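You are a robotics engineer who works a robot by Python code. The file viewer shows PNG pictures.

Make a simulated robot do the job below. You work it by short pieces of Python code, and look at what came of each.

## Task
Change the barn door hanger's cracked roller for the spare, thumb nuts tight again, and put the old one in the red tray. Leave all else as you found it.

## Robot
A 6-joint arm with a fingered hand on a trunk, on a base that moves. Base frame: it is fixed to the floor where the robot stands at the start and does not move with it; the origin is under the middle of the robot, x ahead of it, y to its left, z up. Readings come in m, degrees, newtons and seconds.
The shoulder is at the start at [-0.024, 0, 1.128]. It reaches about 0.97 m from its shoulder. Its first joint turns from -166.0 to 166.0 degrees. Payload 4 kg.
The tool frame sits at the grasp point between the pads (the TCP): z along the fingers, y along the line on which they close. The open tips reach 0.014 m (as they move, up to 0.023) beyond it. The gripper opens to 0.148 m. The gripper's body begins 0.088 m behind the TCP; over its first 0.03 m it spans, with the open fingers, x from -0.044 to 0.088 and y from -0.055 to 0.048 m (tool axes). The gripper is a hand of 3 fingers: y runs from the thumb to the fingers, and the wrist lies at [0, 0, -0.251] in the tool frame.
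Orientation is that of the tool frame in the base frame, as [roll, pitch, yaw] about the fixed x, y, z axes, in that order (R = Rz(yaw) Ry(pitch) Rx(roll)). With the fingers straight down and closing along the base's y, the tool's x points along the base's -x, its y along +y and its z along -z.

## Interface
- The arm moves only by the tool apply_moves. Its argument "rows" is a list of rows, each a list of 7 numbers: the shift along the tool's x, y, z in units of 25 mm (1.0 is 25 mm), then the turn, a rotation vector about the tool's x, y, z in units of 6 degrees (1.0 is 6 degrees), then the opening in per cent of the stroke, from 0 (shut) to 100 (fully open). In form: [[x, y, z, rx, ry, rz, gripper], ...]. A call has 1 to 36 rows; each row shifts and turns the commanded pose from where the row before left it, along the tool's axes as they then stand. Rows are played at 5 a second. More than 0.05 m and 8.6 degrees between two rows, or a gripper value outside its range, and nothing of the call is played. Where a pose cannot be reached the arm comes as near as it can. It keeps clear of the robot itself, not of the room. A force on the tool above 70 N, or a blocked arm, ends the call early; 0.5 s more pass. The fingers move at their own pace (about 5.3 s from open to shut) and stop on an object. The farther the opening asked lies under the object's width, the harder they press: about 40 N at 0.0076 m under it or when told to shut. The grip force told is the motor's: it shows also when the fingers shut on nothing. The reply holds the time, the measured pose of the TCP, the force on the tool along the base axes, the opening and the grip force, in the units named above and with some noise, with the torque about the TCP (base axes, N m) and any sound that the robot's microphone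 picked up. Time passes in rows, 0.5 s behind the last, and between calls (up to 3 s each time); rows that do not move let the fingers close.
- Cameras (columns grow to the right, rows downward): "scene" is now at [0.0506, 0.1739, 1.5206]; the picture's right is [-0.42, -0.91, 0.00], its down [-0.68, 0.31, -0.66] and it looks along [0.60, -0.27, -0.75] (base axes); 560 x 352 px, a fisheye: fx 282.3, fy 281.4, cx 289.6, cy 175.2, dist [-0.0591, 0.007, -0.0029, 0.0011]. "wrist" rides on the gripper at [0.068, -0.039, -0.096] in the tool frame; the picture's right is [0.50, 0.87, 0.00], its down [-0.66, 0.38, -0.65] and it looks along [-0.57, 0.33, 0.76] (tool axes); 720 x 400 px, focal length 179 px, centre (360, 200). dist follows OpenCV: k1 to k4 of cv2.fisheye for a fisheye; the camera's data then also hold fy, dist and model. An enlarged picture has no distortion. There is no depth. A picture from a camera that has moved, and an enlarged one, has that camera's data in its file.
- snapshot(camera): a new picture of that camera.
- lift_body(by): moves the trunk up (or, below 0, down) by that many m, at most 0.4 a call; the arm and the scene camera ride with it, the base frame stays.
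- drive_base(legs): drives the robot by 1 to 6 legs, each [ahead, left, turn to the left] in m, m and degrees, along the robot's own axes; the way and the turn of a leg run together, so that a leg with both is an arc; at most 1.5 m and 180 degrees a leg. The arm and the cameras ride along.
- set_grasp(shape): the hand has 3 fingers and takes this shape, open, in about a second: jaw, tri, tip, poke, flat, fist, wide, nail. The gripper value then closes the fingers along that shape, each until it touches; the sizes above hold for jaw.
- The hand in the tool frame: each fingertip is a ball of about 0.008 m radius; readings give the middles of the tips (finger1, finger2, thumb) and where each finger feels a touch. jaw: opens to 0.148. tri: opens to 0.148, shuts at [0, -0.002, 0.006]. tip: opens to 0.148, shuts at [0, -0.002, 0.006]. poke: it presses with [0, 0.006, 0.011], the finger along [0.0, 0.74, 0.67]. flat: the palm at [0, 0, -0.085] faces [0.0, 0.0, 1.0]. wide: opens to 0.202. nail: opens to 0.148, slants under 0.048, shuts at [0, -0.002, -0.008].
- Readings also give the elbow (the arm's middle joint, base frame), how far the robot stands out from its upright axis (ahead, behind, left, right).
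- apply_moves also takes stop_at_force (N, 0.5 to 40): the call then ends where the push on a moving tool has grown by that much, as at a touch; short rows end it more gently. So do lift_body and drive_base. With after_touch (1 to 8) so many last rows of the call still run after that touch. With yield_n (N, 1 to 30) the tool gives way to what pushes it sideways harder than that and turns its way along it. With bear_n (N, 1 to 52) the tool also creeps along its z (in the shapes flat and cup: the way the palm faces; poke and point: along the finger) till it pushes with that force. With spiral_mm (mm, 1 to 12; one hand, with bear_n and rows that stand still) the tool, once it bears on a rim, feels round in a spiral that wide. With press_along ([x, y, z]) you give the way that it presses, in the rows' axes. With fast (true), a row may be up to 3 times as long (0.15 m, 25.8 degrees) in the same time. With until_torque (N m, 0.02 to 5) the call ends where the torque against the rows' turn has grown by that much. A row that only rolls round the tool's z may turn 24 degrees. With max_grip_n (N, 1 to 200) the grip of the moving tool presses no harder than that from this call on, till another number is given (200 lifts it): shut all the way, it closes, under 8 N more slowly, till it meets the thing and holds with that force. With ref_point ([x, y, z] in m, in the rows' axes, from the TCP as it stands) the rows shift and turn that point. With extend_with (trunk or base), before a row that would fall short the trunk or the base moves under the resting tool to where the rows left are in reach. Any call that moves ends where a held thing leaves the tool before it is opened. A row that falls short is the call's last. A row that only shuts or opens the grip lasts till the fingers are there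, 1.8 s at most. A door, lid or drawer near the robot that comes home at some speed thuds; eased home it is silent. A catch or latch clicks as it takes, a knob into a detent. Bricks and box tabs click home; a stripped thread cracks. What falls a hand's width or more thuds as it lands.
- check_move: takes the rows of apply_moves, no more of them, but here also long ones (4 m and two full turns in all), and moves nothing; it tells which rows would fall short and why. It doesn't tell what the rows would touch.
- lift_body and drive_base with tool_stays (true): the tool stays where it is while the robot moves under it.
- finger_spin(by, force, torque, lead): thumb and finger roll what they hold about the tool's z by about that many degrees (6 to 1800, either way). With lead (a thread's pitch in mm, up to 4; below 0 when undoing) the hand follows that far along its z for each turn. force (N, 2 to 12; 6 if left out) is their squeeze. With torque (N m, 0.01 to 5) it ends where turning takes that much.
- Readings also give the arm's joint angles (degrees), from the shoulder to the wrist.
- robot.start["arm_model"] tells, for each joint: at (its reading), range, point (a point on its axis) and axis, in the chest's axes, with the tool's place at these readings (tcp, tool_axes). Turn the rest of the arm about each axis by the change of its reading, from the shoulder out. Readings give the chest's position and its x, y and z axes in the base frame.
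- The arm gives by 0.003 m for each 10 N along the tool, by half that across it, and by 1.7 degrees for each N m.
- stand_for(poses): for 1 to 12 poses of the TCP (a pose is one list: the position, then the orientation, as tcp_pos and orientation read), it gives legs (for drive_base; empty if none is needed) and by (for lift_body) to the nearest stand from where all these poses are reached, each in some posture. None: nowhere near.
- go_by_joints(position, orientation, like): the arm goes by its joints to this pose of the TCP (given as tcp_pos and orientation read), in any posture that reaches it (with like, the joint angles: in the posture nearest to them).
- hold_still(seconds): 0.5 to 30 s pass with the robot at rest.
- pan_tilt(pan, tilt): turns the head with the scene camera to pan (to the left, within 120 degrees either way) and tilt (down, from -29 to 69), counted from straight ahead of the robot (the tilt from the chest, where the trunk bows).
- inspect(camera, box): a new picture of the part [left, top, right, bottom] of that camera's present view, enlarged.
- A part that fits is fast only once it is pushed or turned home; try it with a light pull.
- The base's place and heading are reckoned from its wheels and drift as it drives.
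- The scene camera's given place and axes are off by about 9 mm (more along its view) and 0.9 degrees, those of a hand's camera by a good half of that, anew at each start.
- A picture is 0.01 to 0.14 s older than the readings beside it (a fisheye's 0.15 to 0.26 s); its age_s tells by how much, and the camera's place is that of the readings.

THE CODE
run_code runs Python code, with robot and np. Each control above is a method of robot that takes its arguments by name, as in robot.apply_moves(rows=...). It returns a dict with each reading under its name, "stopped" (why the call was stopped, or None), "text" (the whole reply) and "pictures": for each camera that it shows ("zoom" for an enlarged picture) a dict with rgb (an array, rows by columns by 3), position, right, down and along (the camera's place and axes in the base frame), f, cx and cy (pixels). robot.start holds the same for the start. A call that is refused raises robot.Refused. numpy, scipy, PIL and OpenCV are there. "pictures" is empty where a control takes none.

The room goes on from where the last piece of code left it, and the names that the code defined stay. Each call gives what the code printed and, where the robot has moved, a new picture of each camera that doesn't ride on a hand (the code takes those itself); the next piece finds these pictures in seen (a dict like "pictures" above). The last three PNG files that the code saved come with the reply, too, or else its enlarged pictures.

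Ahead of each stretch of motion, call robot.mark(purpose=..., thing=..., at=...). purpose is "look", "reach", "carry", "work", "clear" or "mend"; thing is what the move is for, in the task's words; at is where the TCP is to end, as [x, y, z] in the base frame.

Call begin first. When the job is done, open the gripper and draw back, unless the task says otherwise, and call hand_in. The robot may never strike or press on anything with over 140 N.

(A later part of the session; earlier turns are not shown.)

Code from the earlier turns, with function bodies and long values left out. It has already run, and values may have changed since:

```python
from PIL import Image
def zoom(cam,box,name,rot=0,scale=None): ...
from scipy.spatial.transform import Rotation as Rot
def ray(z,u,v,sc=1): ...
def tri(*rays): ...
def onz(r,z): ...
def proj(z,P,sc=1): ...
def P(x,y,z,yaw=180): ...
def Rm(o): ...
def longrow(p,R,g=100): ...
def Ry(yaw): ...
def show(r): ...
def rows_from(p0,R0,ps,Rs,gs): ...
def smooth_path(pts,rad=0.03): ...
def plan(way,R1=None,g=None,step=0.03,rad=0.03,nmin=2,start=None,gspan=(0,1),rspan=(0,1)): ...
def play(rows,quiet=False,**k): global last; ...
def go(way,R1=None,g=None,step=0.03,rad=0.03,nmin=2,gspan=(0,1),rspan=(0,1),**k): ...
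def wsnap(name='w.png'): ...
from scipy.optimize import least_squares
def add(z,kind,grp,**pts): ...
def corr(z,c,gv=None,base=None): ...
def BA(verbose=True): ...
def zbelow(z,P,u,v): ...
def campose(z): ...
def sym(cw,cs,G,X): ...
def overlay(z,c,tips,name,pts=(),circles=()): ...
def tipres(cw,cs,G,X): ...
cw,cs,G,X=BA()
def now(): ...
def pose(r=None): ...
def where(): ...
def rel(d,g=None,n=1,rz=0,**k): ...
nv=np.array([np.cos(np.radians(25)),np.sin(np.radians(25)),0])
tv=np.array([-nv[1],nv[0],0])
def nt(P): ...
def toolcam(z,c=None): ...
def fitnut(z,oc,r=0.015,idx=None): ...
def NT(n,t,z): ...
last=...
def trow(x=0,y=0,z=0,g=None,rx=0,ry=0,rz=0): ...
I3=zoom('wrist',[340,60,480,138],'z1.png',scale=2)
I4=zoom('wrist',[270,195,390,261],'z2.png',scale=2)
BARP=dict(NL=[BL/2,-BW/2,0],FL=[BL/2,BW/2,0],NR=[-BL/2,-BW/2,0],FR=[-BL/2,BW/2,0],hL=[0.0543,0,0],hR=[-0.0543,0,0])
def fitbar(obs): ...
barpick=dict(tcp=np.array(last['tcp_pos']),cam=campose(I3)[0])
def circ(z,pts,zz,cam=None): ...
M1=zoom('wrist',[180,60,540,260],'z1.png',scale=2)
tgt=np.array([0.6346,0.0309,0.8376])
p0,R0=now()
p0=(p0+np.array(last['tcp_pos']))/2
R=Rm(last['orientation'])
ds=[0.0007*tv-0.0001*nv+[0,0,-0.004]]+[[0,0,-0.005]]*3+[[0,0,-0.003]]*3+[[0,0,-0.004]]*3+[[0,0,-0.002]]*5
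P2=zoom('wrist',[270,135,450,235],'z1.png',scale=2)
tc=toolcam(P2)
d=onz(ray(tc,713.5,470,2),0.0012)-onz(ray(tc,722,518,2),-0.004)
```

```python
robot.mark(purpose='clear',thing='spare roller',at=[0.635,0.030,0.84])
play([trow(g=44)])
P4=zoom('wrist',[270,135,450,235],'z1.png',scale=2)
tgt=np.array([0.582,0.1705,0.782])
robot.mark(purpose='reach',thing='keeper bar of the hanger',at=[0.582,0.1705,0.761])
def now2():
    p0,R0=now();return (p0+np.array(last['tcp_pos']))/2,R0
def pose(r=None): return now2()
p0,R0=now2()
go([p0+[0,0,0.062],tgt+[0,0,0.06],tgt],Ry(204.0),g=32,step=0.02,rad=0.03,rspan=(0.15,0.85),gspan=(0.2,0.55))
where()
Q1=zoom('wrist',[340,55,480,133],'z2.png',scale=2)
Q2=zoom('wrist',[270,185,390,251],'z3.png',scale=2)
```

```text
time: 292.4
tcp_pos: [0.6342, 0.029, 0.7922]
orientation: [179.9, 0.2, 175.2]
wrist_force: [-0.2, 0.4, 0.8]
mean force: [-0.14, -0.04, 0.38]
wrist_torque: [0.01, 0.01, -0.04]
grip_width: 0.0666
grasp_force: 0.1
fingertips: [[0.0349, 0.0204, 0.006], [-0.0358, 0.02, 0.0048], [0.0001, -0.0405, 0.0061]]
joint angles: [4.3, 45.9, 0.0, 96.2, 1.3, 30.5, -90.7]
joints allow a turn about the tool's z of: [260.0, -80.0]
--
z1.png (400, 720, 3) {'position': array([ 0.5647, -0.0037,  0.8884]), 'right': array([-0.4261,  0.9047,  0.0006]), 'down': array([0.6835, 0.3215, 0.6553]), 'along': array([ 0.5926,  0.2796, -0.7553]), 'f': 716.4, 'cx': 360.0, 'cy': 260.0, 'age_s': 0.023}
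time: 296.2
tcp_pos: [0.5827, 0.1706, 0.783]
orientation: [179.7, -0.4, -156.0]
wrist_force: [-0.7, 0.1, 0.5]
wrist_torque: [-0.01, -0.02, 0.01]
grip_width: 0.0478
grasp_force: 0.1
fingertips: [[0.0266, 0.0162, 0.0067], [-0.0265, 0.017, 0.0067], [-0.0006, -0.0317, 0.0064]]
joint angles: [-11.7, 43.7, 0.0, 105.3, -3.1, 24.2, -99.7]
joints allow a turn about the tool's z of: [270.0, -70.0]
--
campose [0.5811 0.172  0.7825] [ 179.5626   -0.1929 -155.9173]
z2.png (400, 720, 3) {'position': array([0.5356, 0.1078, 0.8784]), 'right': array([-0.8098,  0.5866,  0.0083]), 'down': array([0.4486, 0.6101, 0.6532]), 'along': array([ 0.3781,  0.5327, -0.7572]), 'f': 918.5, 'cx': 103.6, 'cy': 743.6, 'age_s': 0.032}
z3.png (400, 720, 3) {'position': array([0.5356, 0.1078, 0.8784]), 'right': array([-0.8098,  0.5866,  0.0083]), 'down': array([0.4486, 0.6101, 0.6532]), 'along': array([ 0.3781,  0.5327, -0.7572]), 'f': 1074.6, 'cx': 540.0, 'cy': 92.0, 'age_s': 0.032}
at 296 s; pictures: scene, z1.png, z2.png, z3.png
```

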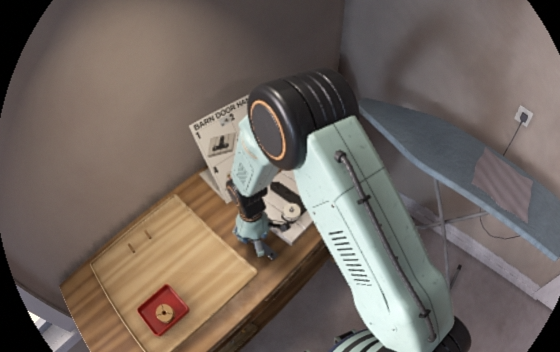

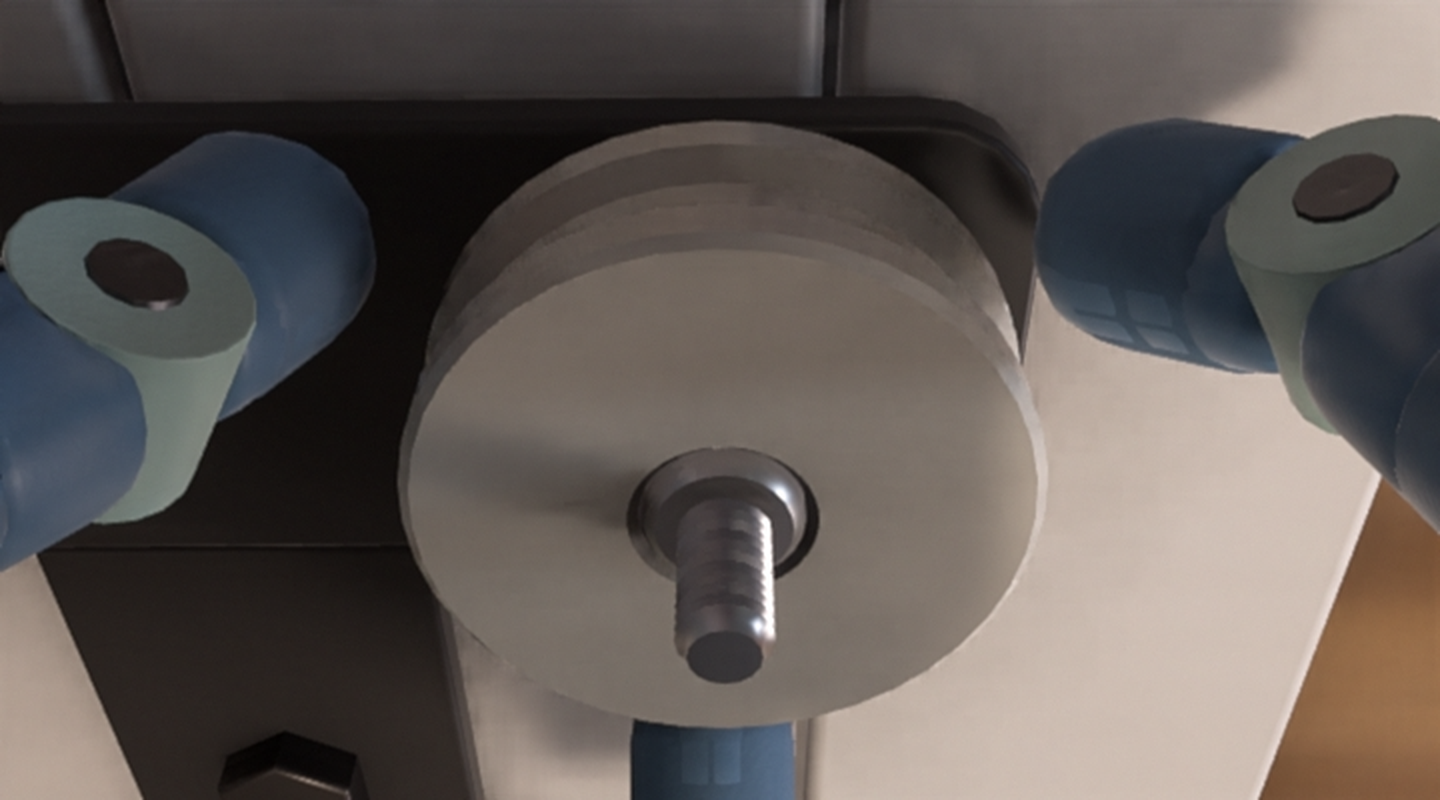

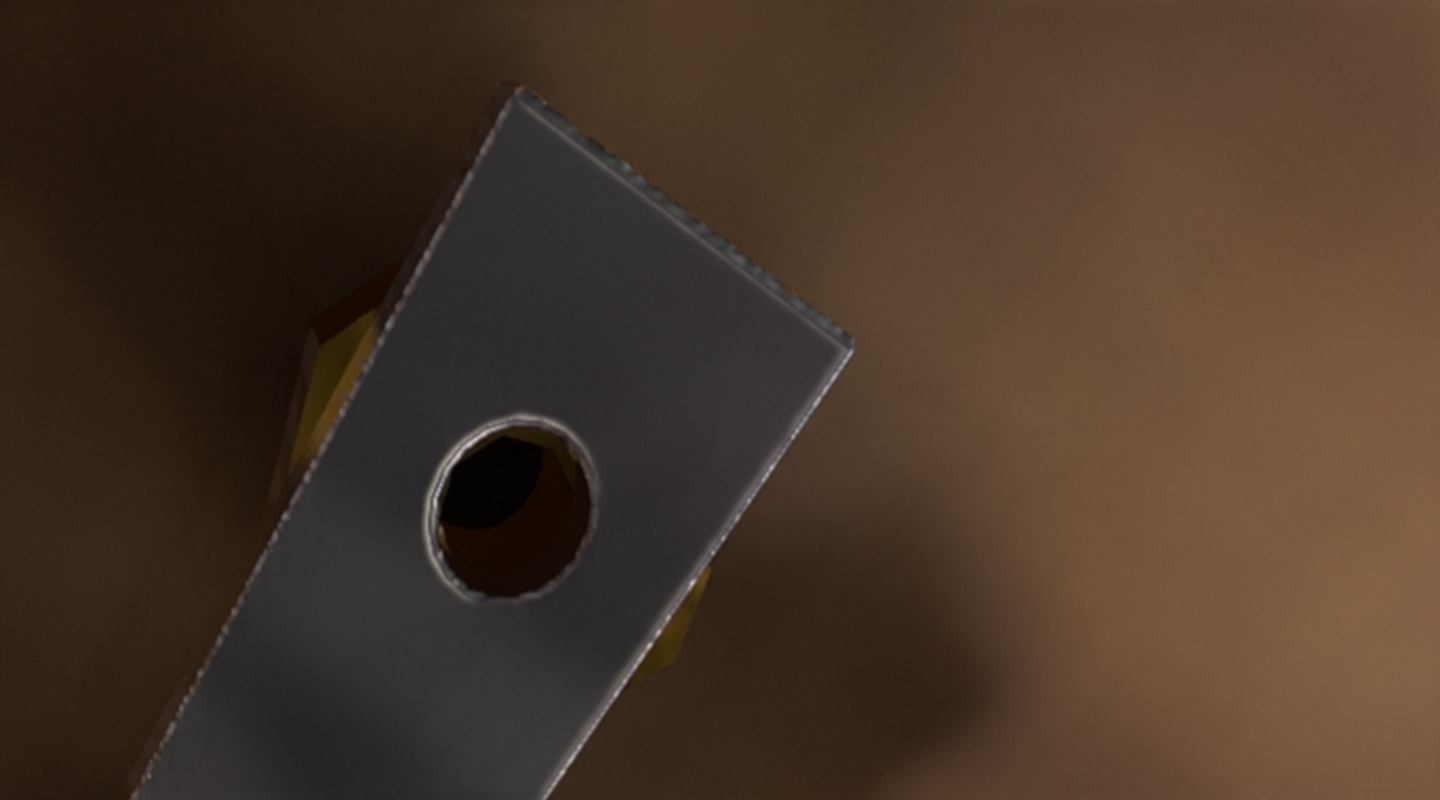

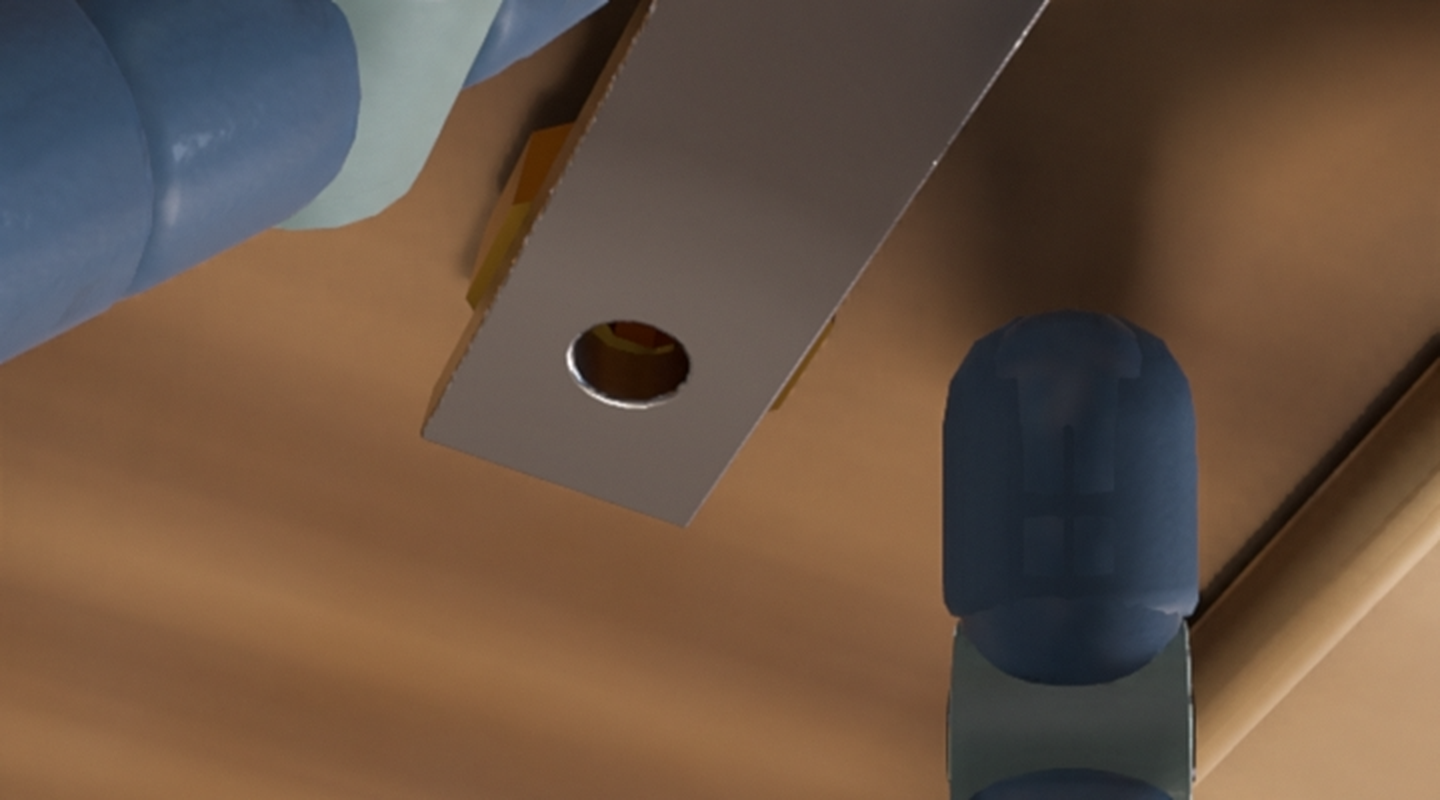

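```python
BARP['hL']=[0.0545,0,0];BARP['hR']=[-0.0545,0,0]
x=fitbar([(Q1,'NL',(519,88)),(Q1,'FL',(854,347)),(Q1,'hL',(511,508)),(Q2,'NR',(422,436)),(Q2,'FR',(685,527)),(Q2,'hR',(629,364))])
dx,dy,dz=x[:3]-[0.0008,-0.0084,0.0006];print(dx,dy,dz)
r=play([trow(dx*.6,dy*.6,dz*.24,rx=0.15),trow(dx*.4,dy*.4,dz*.3,rx=0.15),trow(0,0,dz*.26),trow(0,0,dz*.2)],stop_at_force=4)
where()
if not r['stopped']:
    r=play([trow(0,-0.0008,0,g=22),trow(g=0),trow(g=0),trow(g=0)],max_grip_n=15)
    where()
Q3=zoom('wrist',[340,60,480,138],'z1.png',scale=2)
Q4=zoom('wrist',[270,195,390,261],'z2.png',scale=2)
Q5=zoom('wrist',[250,80,490,260],'z3.png',scale=2)
```

```text
bar top centre in tool [ 0.0007 -0.0094  0.0225] rot [-0.3057  0.0961  0.1526] res [-2.   0.9 -0.5 -2.6  3.6  1.9  0.5 -0.5 -1.   0.  -0.7  0.1]
-0.0001008638629072568 -0.0009598662670509198 0.021885792337981783
time: 297.6
tcp_pos: [0.5825, 0.1707, 0.7603]
orientation: [-179.9, -0.1, -156.0]
wrist_force: [0.8, -0.9, -0.1]
wrist_torque: [0.02, -0.01, -0.03]
grip_width: 0.0478
grasp_force: 0.1
fingertips: [[0.0266, 0.0162, 0.0067], [-0.0265, 0.017, 0.0067], [-0.0006, -0.0317, 0.0064]]
joint angles: [-11.6, 46.5, 0.0, 104.6, -4.2, 21.7, -98.7]
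joints allow a turn about the tool's z of: [270.0, -70.0]
--
campose [0.5823 0.1701 0.7612] [ 179.9672    0.0941 -156.095 ]
time: 299.5
tcp_pos: [0.5823, 0.1692, 0.7608]
orientation: [-179.8, -0.1, -156.0]
wrist_force: [-0.3, 0.1, -0.2]
mean force: [0.11, 0.37, 0.01]
wrist_torque: [-0.02, 0.0, 0.0]
grip_width: 0.0302
grasp_force: 15.4
fingertips: [[0.0089, 0.0078, 0.0022], [-0.0101, 0.0074, 0.0016], [-0.0005, -0.0262, 0.006]]
touch: [[0.009, 0.0032, 0.0012], [-0.0102, 0.0032, 0.0021], [-0.0002, -0.0207, 0.0055]]
joint angles: [-11.5, 46.5, 0.0, 104.7, -4.2, 21.5, -98.7]
joints allow a turn about the tool's z of: [270.0, -70.0]
--
campose [0.5816 0.1703 0.7602] [-179.9908    0.1227 -156.0549]
z1.png (400, 720, 3) {'position': array([0.5352, 0.1067, 0.8561]), 'right': array([-0.8085,  0.5886, -0.0012]), 'down': array([0.4447, 0.6122, 0.6538]), 'along': array([ 0.3856,  0.5281, -0.7566]), 'f': 918.5, 'cx': 103.6, 'cy': 717.9, 'age_s': 0.032}
z2.png (400, 720, 3) {'position': array([0.5352, 0.1067, 0.8561]), 'right': array([-0.8085,  0.5886, -0.0012]), 'down': array([0.4447, 0.6122, 0.6538]), 'along': array([ 0.3856,  0.5281, -0.7566]), 'f': 1074.6, 'cx': 540.0, 'cy': 32.0, 'age_s': 0.032}
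z3.png (400, 720, 3) {'position': array([0.5352, 0.1067, 0.8561]), 'right': array([-0.8085,  0.5886, -0.0012]), 'down': array([0.4447, 0.6122, 0.6538]), 'along': array([ 0.3856,  0.5281, -0.7566]), 'f': 398.0, 'cx': 337.8, 'cy': 266.7, 'age_s': 0.032}
at 299 s; pictures: scene, z1.png, z2.png, z3.png
```

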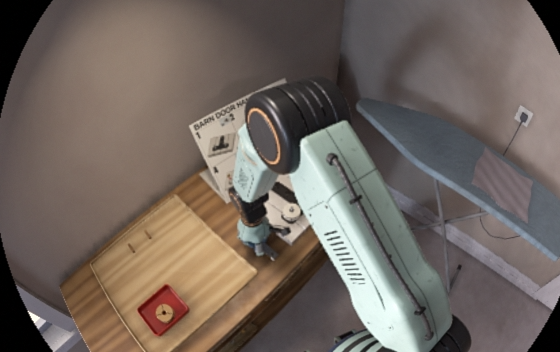

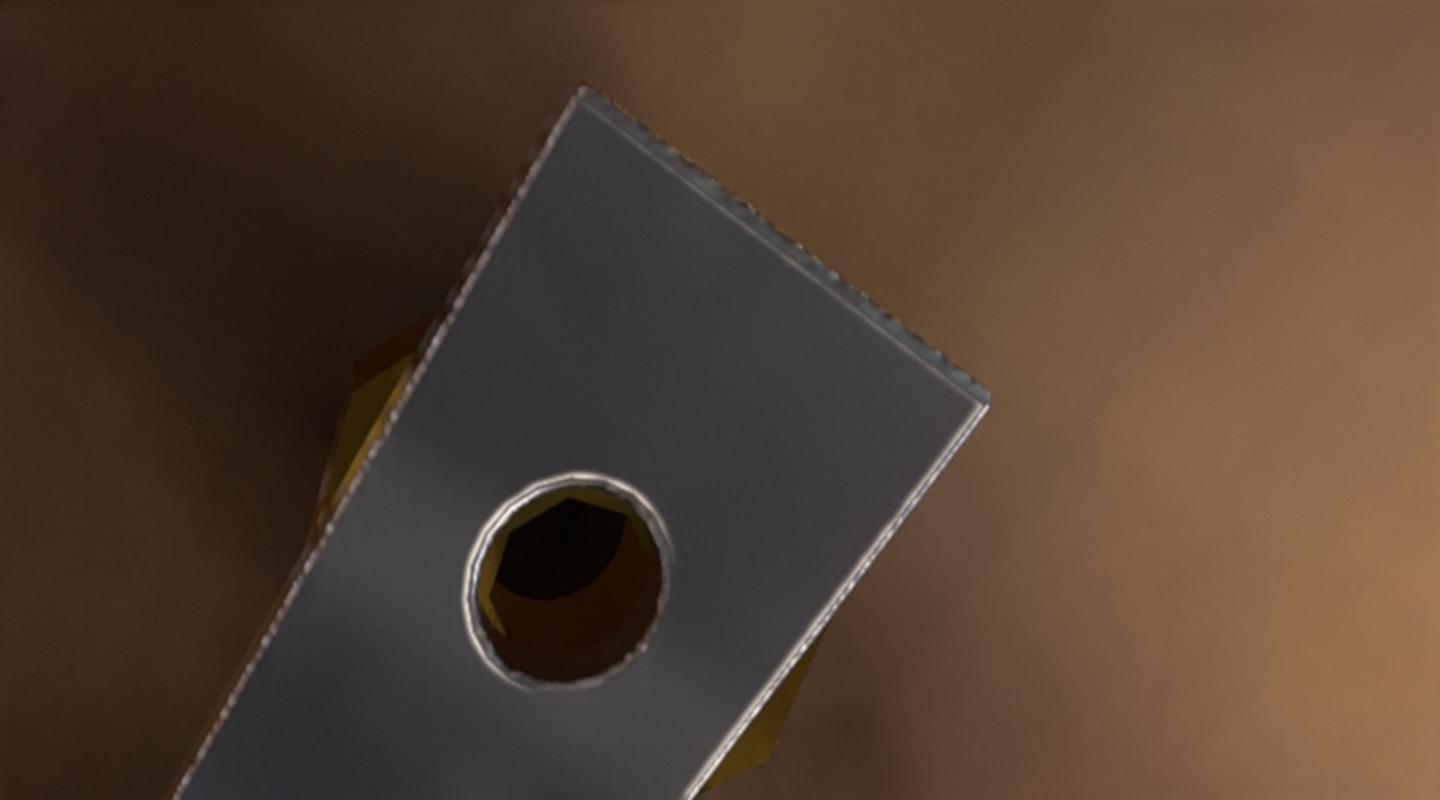

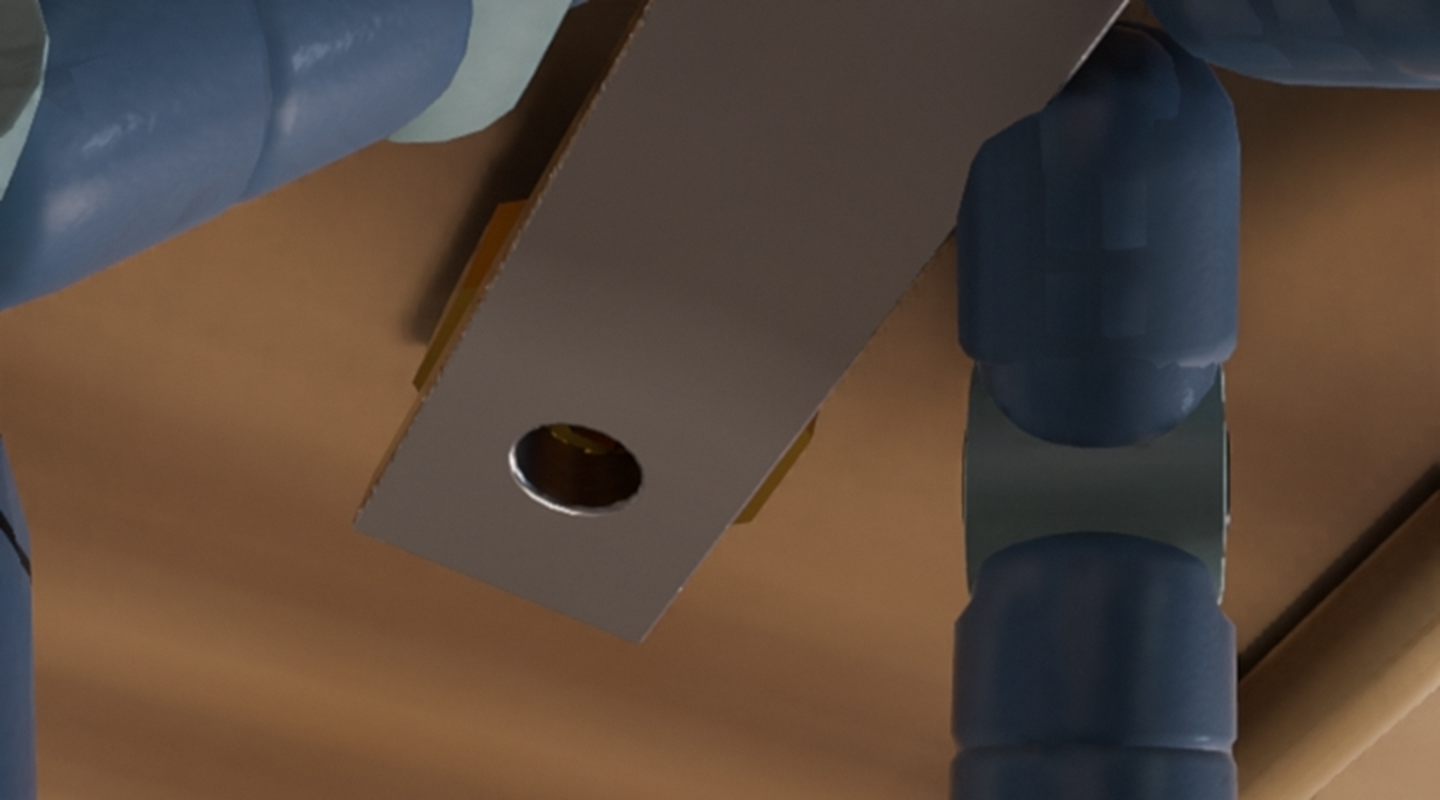

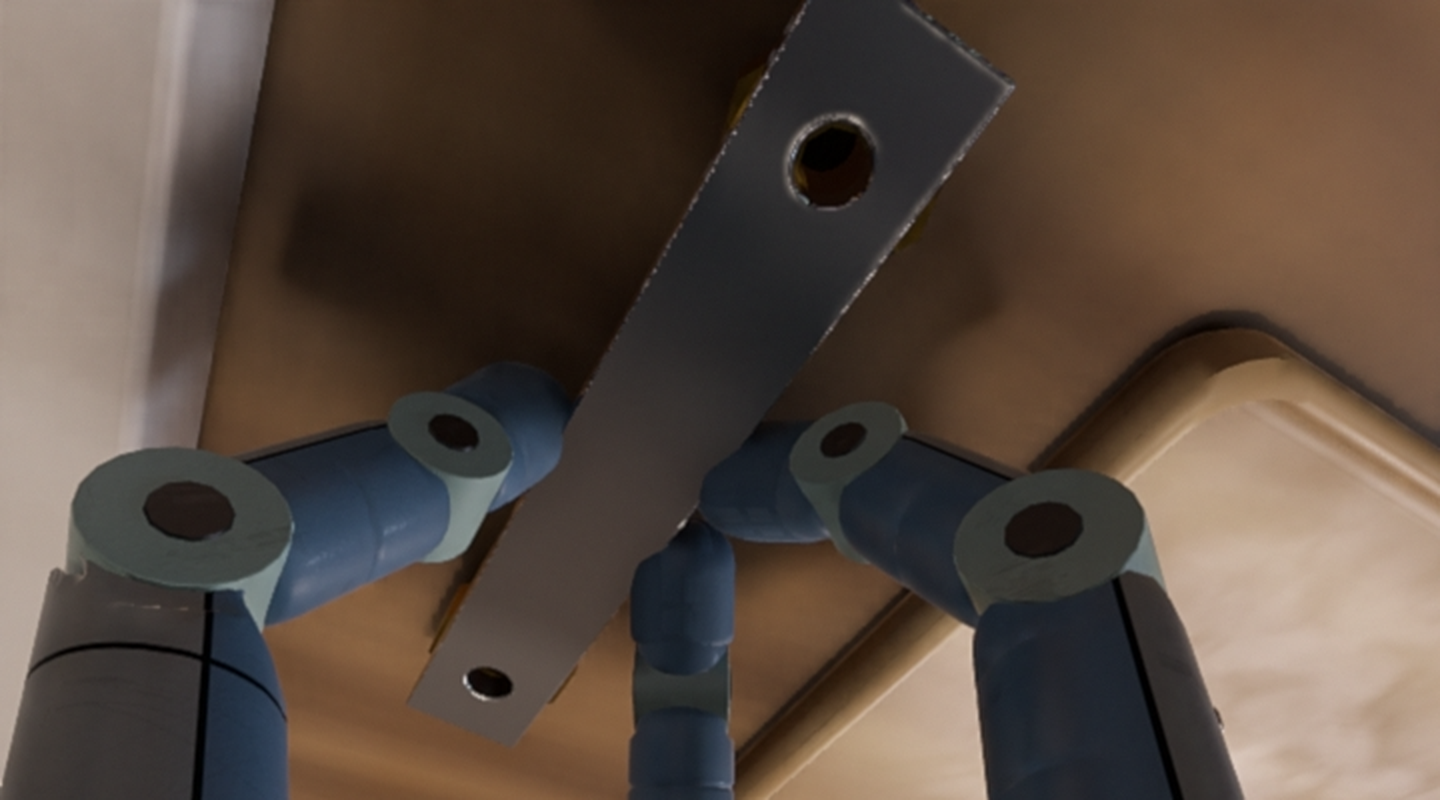

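```python
xb=fitbar([(I3,'NL',(607,97)),(I3,'FL',(1009,403)),(I3,'hL',(591,590)),(I4,'NR',(380,526)),(I4,'FR',(663,641)),(I4,'hR',(599,467))])
xq=fitbar([(Q3,'NL',(583,89)),(Q3,'FL',(990,404)),(Q3,'hL',(568,583)),(Q4,'NR',(355,523)),(Q4,'FR',(641,643)),(Q4,'hR',(577,469))])
Rb=Rot.from_rotvec(xq[3:]-[0,np.radians(0.35),0])
Rt=Ry(115.0)*Rb.inv()
pI=(barpick['tcp']+barpick['cam'])/2
barC=pI+Ry(115.05).apply([0.0004,-0.0076,0.0]);barC[2]=0.8043   # top centre when seated, in the scale of fitbar
Tt=barC-Rt.apply(xq[:3]);print(barC,Tt,Rt.as_euler('xyz',degrees=True))
robot.mark(purpose='carry',thing='keeper bar of the hanger',at=Tt.tolist())
p0,R0=now2()
go([p0+[0,0,0.09],Tt+[0,0,0.045],Tt+[0,0,0.022]],Rt,step=0.022,rad=0.04,rspan=(0.15,0.9))
where()
R3=zoom('wrist',[340,60,480,138],'z1.png',scale=2)
R4=zoom('wrist',[270,195,390,261],'z2.png',scale=2)
R5=zoom('wrist',[250,80,490,260],'z3.png',scale=2)
```

```text
bar top centre in tool [ 0.0006 -0.008   0.0004] rot [-5.7167  0.6084  0.0538] res [-2.1  0.7  0.8  0.7  1.7 -1.6  0.1  0.1 -1.7 -1.4  1.2  1.4]
bar top centre in tool [ 0.0003 -0.0094 -0.0001] rot [-6.7287  0.619   0.2742] res [-1.8  1.1  0.2 -2.7  2.8  1.9  2.   0.7 -2.9 -0.5 -0.4 -0.5]
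[ 0.6578 -0.0189  0.8043] [ 0.6663 -0.0152  0.8031] [-173.2707    0.2523  115.2893]
time: 303.9
tcp_pos: [0.668, -0.0164, 0.8255]
orientation: [-173.1, 0.4, 115.6]
wrist_force: [0.1, 0.0, -1.6]
wrist_torque: [0.03, -0.02, -0.01]
grip_width: 0.0292
grasp_force: 14.7
fingertips: [[0.0067, 0.0087, 0.0015], [-0.007, 0.0095, 0.0018], [0.0002, -0.025, 0.006]]
touch: [[0.006, 0.0038, 0.002], [-0.006, 0.0044, 0.0024], [-0.0001, -0.0203, 0.0052]]
joint angles: [6.8, 48.9, 0.0, 81.4, -4.2, 48.0, -29.6]
joints allow a turn about the tool's z of: [200.0, -140.0]
--
campose [ 0.6688 -0.0156  0.825 ] [-173.124     0.3811  115.6366]
z1.png (400, 720, 3) {'position': array([0.6143, 0.0344, 0.9246]), 'right': array([ 0.5591,  0.8221, -0.107 ]), 'down': array([ 0.6918, -0.3915,  0.6068]), 'along': array([ 0.457 , -0.4133, -0.7876]), 'f': 918.5, 'cx': 103.6, 'cy': 717.9, 'age_s': 0.048}
z2.png (400, 720, 3) {'position': array([0.6143, 0.0344, 0.9246]), 'right': array([ 0.5591,  0.8221, -0.107 ]), 'down': array([ 0.6918, -0.3915,  0.6068]), 'along': array([ 0.457 , -0.4133, -0.7876]), 'f': 1074.6, 'cx': 540.0, 'cy': 32.0, 'age_s': 0.048}
z3.png (400, 720, 3) {'position': array([0.6143, 0.0344, 0.9246]), 'right': array([ 0.5591,  0.8221, -0.107 ]), 'down': array([ 0.6918, -0.3915,  0.6068]), 'along': array([ 0.457 , -0.4133, -0.7876]), 'f': 398.0, 'cx': 337.8, 'cy': 266.7, 'age_s': 0.048}
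at 304 s; pictures: scene, z1.png, z2.png, z3.png
```

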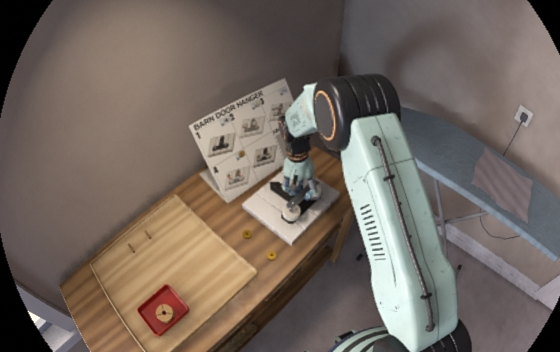

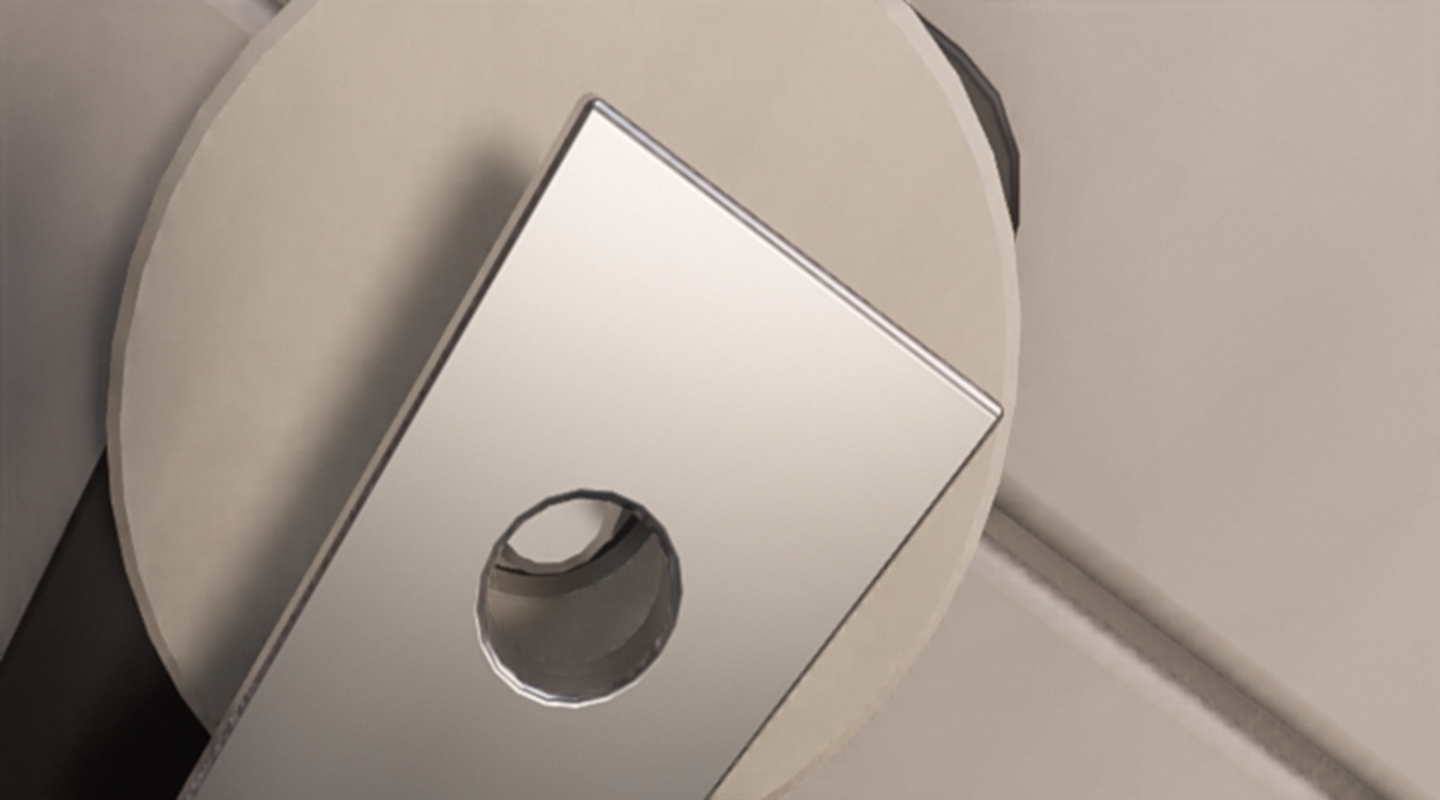

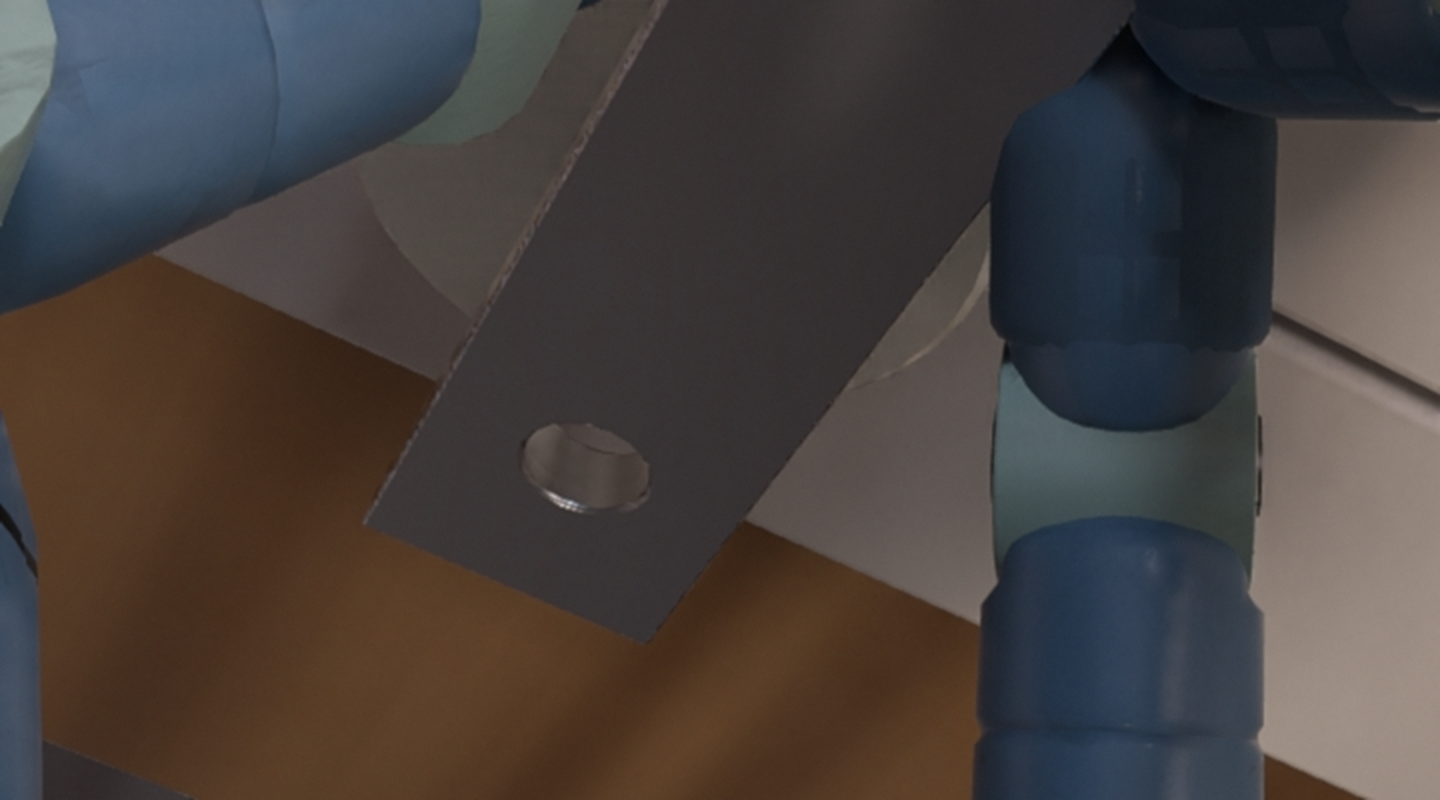

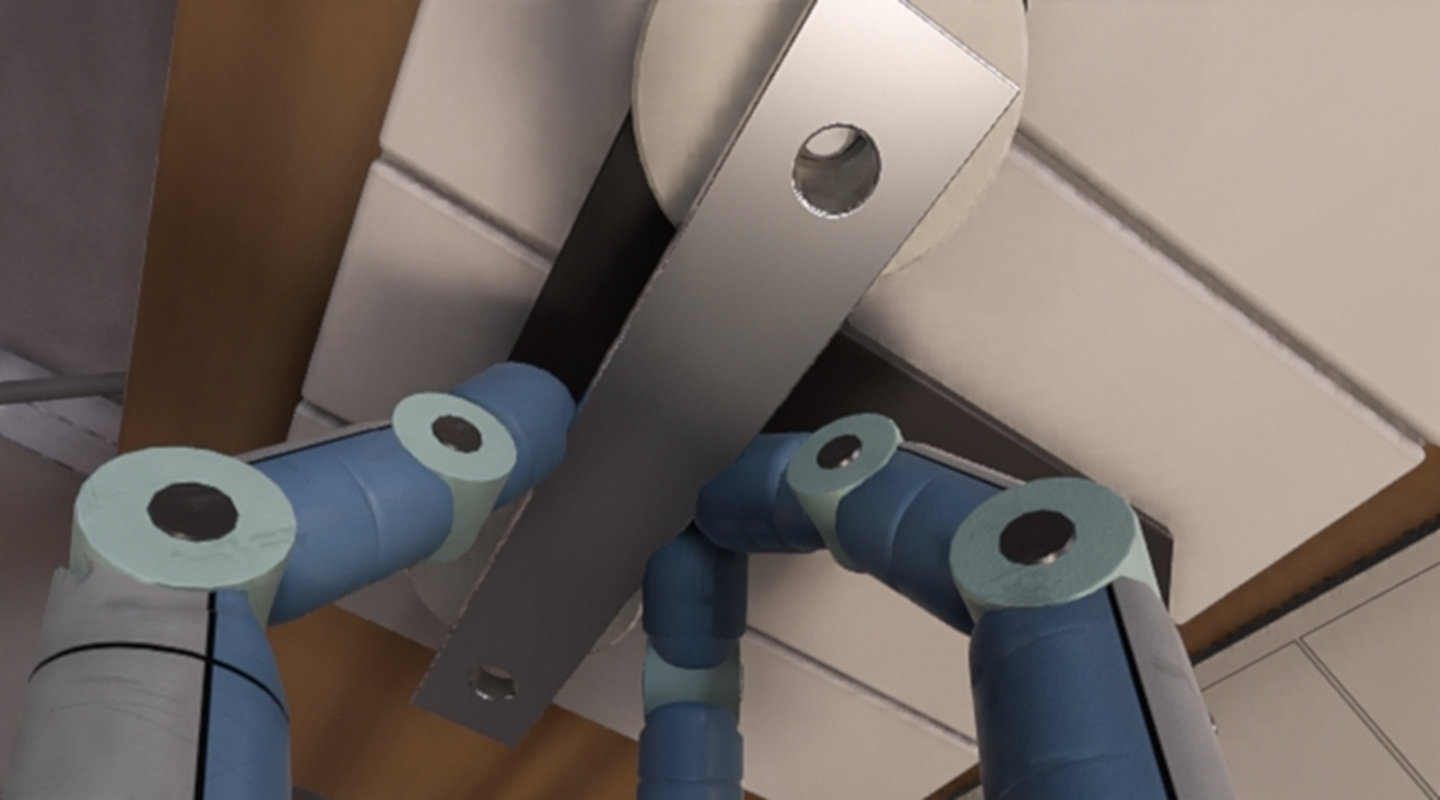

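```python
for k in BARP: BARP[k]=list(np.array(BARP[k])*110/109)
xr=fitbar([(R3,'NL',(594,98)),(R3,'FL',(1005,411)),(R3,'hL',(579,599)),(R4,'NR',(363,523)),(R4,'FR',(648,644)),(R4,'hR',(585,468))])
def handframe(z):
    p,R=campose(z);c=corr(z,cw);c['position']=c['position']-p;return c,R
c3,R=handframe(R3);c4,_=handframe(R4)
Rb=Rot.from_rotvec(xr[3:]);print('bar in base',(R*Rb).as_euler('xyz',degrees=True))
hL=R.apply(xr[:3]+Rb.apply(np.array(BARP['hL'])+[0,0,0.0055]));hR=R.apply(xr[:3]+Rb.apply(np.array(BARP['hR'])+[0,0,0.0055]));print('holes (bottom)',hL,hR)
left=[(121,420),(168,205),(303,8),(903,18),(975,155),(1005,330),(133,555)]
right=[(358,170),(392,240),(470,317),(850,387),(920,353),(964,298)]
stud=[(508,541),(525,559),(553,566),(580,557),(603,535),(617,508)]
def circr(cam,pts,zz,r):
    P=np.array([onz(ray(cam,u,v,2),zz)[:2] for u,v in pts])
    c0=circ(None,pts,zz,cam)[0]
    so=least_squares(lambda c:np.linalg.norm(P-c,axis=1)-r,c0,x_scale=0.001,gtol=1e-14);return so.x,so.fun.std().round(5)
for zz in (-0.028,-0.029,-0.030,-0.031):
    print(zz,circ(None,left,zz,c3),circr(c4,right,zz,0.0269),circ(None,right,zz,c4)[1],circr(c3,stud,zz+0.016,0.0029))
# same method on the pictures with the studs in the holes
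a3,Ra=handframe(I3);a4,_=handframe(I4)
print('ref',onz(ray(a3,619,650,2),0.0065),onz(ray(a4,586,570,2),0.0065),circr(a4,[(255,320),(290,440),(370,510),(700,597),(860,555),(965,455)],-0.0095,0.0269))
SR1=zoom('scene',[268,172,328,232],'z1.png',scale=2)
```

```text
bar top centre in tool [-0.0004 -0.0086  0.0002] rot [-6.6478  1.3045  0.2053] res [-1.6  0.4  0.6  1.4  1.4 -2.5  2.5  0.5 -2.1 -2.2 -0.8  2.3]
bar in base [-179.7708   -0.9074  115.3511]
holes (bottom) [-0.0312  0.0457 -0.0038] [ 0.0159 -0.0537 -0.0056]
-0.028 (array([-0.0328,  0.046 ]), np.float64(0.0266), np.float64(0.00013)) (array([ 0.0121, -0.0518]), np.float64(0.00021)) 0.0264 (array([-0.0325,  0.0459]), np.float64(0.00013))
-0.029 (array([-0.0326,  0.046 ]), np.float64(0.0268), np.float64(0.00013)) (array([ 0.0129, -0.0529]), np.float64(0.00016)) 0.0266 (array([-0.0323,  0.0458]), np.float64(0.00014))
-0.03 (array([-0.0324,  0.0459]), np.float64(0.027), np.float64(0.00013)) (array([ 0.0136, -0.0539]), np.float64(0.00014)) 0.0269 (array([-0.0321,  0.0457]), np.float64(0.00015))
-0.031 (array([-0.0323,  0.0459]), np.float64(0.0272), np.float64(0.00013)) (array([ 0.0144, -0.055 ]), np.float64(0.00015)) 0.0271 (array([-0.0319,  0.0457]), np.float64(0.00016))
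ref [-0.0295  0.0463  0.0065] [ 0.017  -0.0532  0.0065] (array([ 0.0161, -0.0526]), np.float64(0.00016))
z1.png (560, 560, 3) {'position': array([0.1798, 0.244 , 1.5206]), 'right': array([-0.4182, -0.9084,  0.    ]), 'down': array([-0.6845,  0.3151, -0.6574]), 'along': array([ 0.5972, -0.2749, -0.7535]), 'f': 2089.1, 'cx': 215.7, 'cy': 76.2, 'age_s': 0.229}
at 304 s; pictures: z1.png
```

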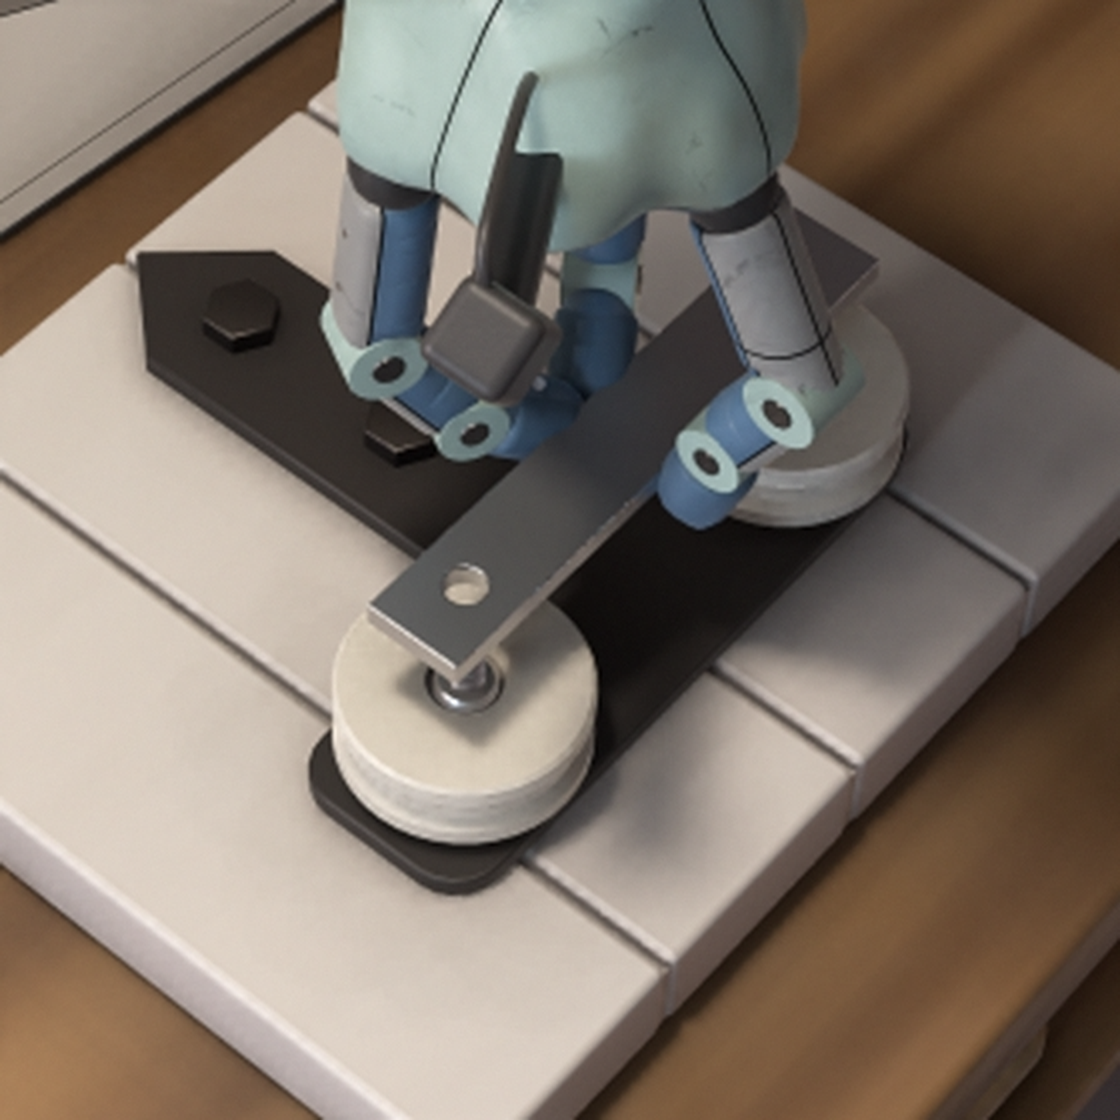

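```python
R=Rm(last['orientation'])
def brow(d,g=None,rx=0,ry=0,rz=0):
    v=Rm(last['orientation']).inv().apply(np.array(d,float));return trow(*map(float,v),g=g,rx=rx,ry=ry,rz=rz)
rows=[brow([-0.0009,-0.0001,-0.002],ry=-0.2,rz=0.2),brow([-0.0005,0,-0.003],ry=-0.2,rz=0.15)]+[brow([0,0,-0.002])]*4+[brow([0,0,-0.003])]*2+[brow([0,0,-0.002])]*5
r=play(rows,stop_at_force=3.5)
where()
S3=zoom('wrist',[340,60,480,138],'z1.png',scale=2)
S4=zoom('wrist',[270,195,390,261],'z2.png',scale=2)
SS=zoom('scene',[268,172,328,232],'z3.png',scale=2)
```

```text
time: 306.9
tcp_pos: [0.6654, -0.0153, 0.8022]
orientation: [-172.6, 0.6, 115.0]
wrist_force: [0.6, 0.3, -1.4]
wrist_torque: [0.01, 0.01, 0.0]
grip_width: 0.0288
grasp_force: 14.8
fingertips: [[0.0067, 0.0087, 0.0015], [-0.007, 0.0095, 0.0018], [0.0002, -0.025, 0.006]]
touch: [[0.0061, 0.0039, 0.0014], [-0.0062, 0.0045, 0.0026], [0.0, -0.0203, 0.0054]]
joint angles: [6.7, 51.3, 0.0, 80.9, -4.9, 46.3, -28.3]
joints allow a turn about the tool's z of: [200.0, -140.0]
stopped in row 12: the force on the tool changed by as much as was asked; the commanded pose now lies on the row's line, as far along as the tool got
--
campose [ 0.6653 -0.0163  0.8017] [-172.8007    0.762   115.1074]
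z1.png (400, 720, 3) {'position': array([0.6115, 0.035 , 0.901 ]), 'right': array([ 0.5665,  0.816 , -0.1152]), 'down': array([ 0.6895, -0.3928,  0.6086]), 'along': array([ 0.4513, -0.4241, -0.7851]), 'f': 918.5, 'cx': 103.6, 'cy': 717.9, 'age_s': 0.031}
z2.png (400, 720, 3) {'position': array([0.6115, 0.035 , 0.901 ]), 'right': array([ 0.5665,  0.816 , -0.1152]), 'down': array([ 0.6895, -0.3928,  0.6086]), 'along': array([ 0.4513, -0.4241, -0.7851]), 'f': 1074.6, 'cx': 540.0, 'cy': 32.0, 'age_s': 0.031}
z3.png (560, 560, 3) {'position': array([0.1796, 0.244 , 1.5205]), 'right': array([-0.4182, -0.9084,  0.    ]), 'down': array([-0.6844,  0.315 , -0.6575]), 'along': array([ 0.5973, -0.275 , -0.7534]), 'f': 2089.1, 'cx': 215.7, 'cy': 76.2, 'age_s': 0.212}
at 307 s; pictures: scene, z1.png, z2.png, z3.png
```

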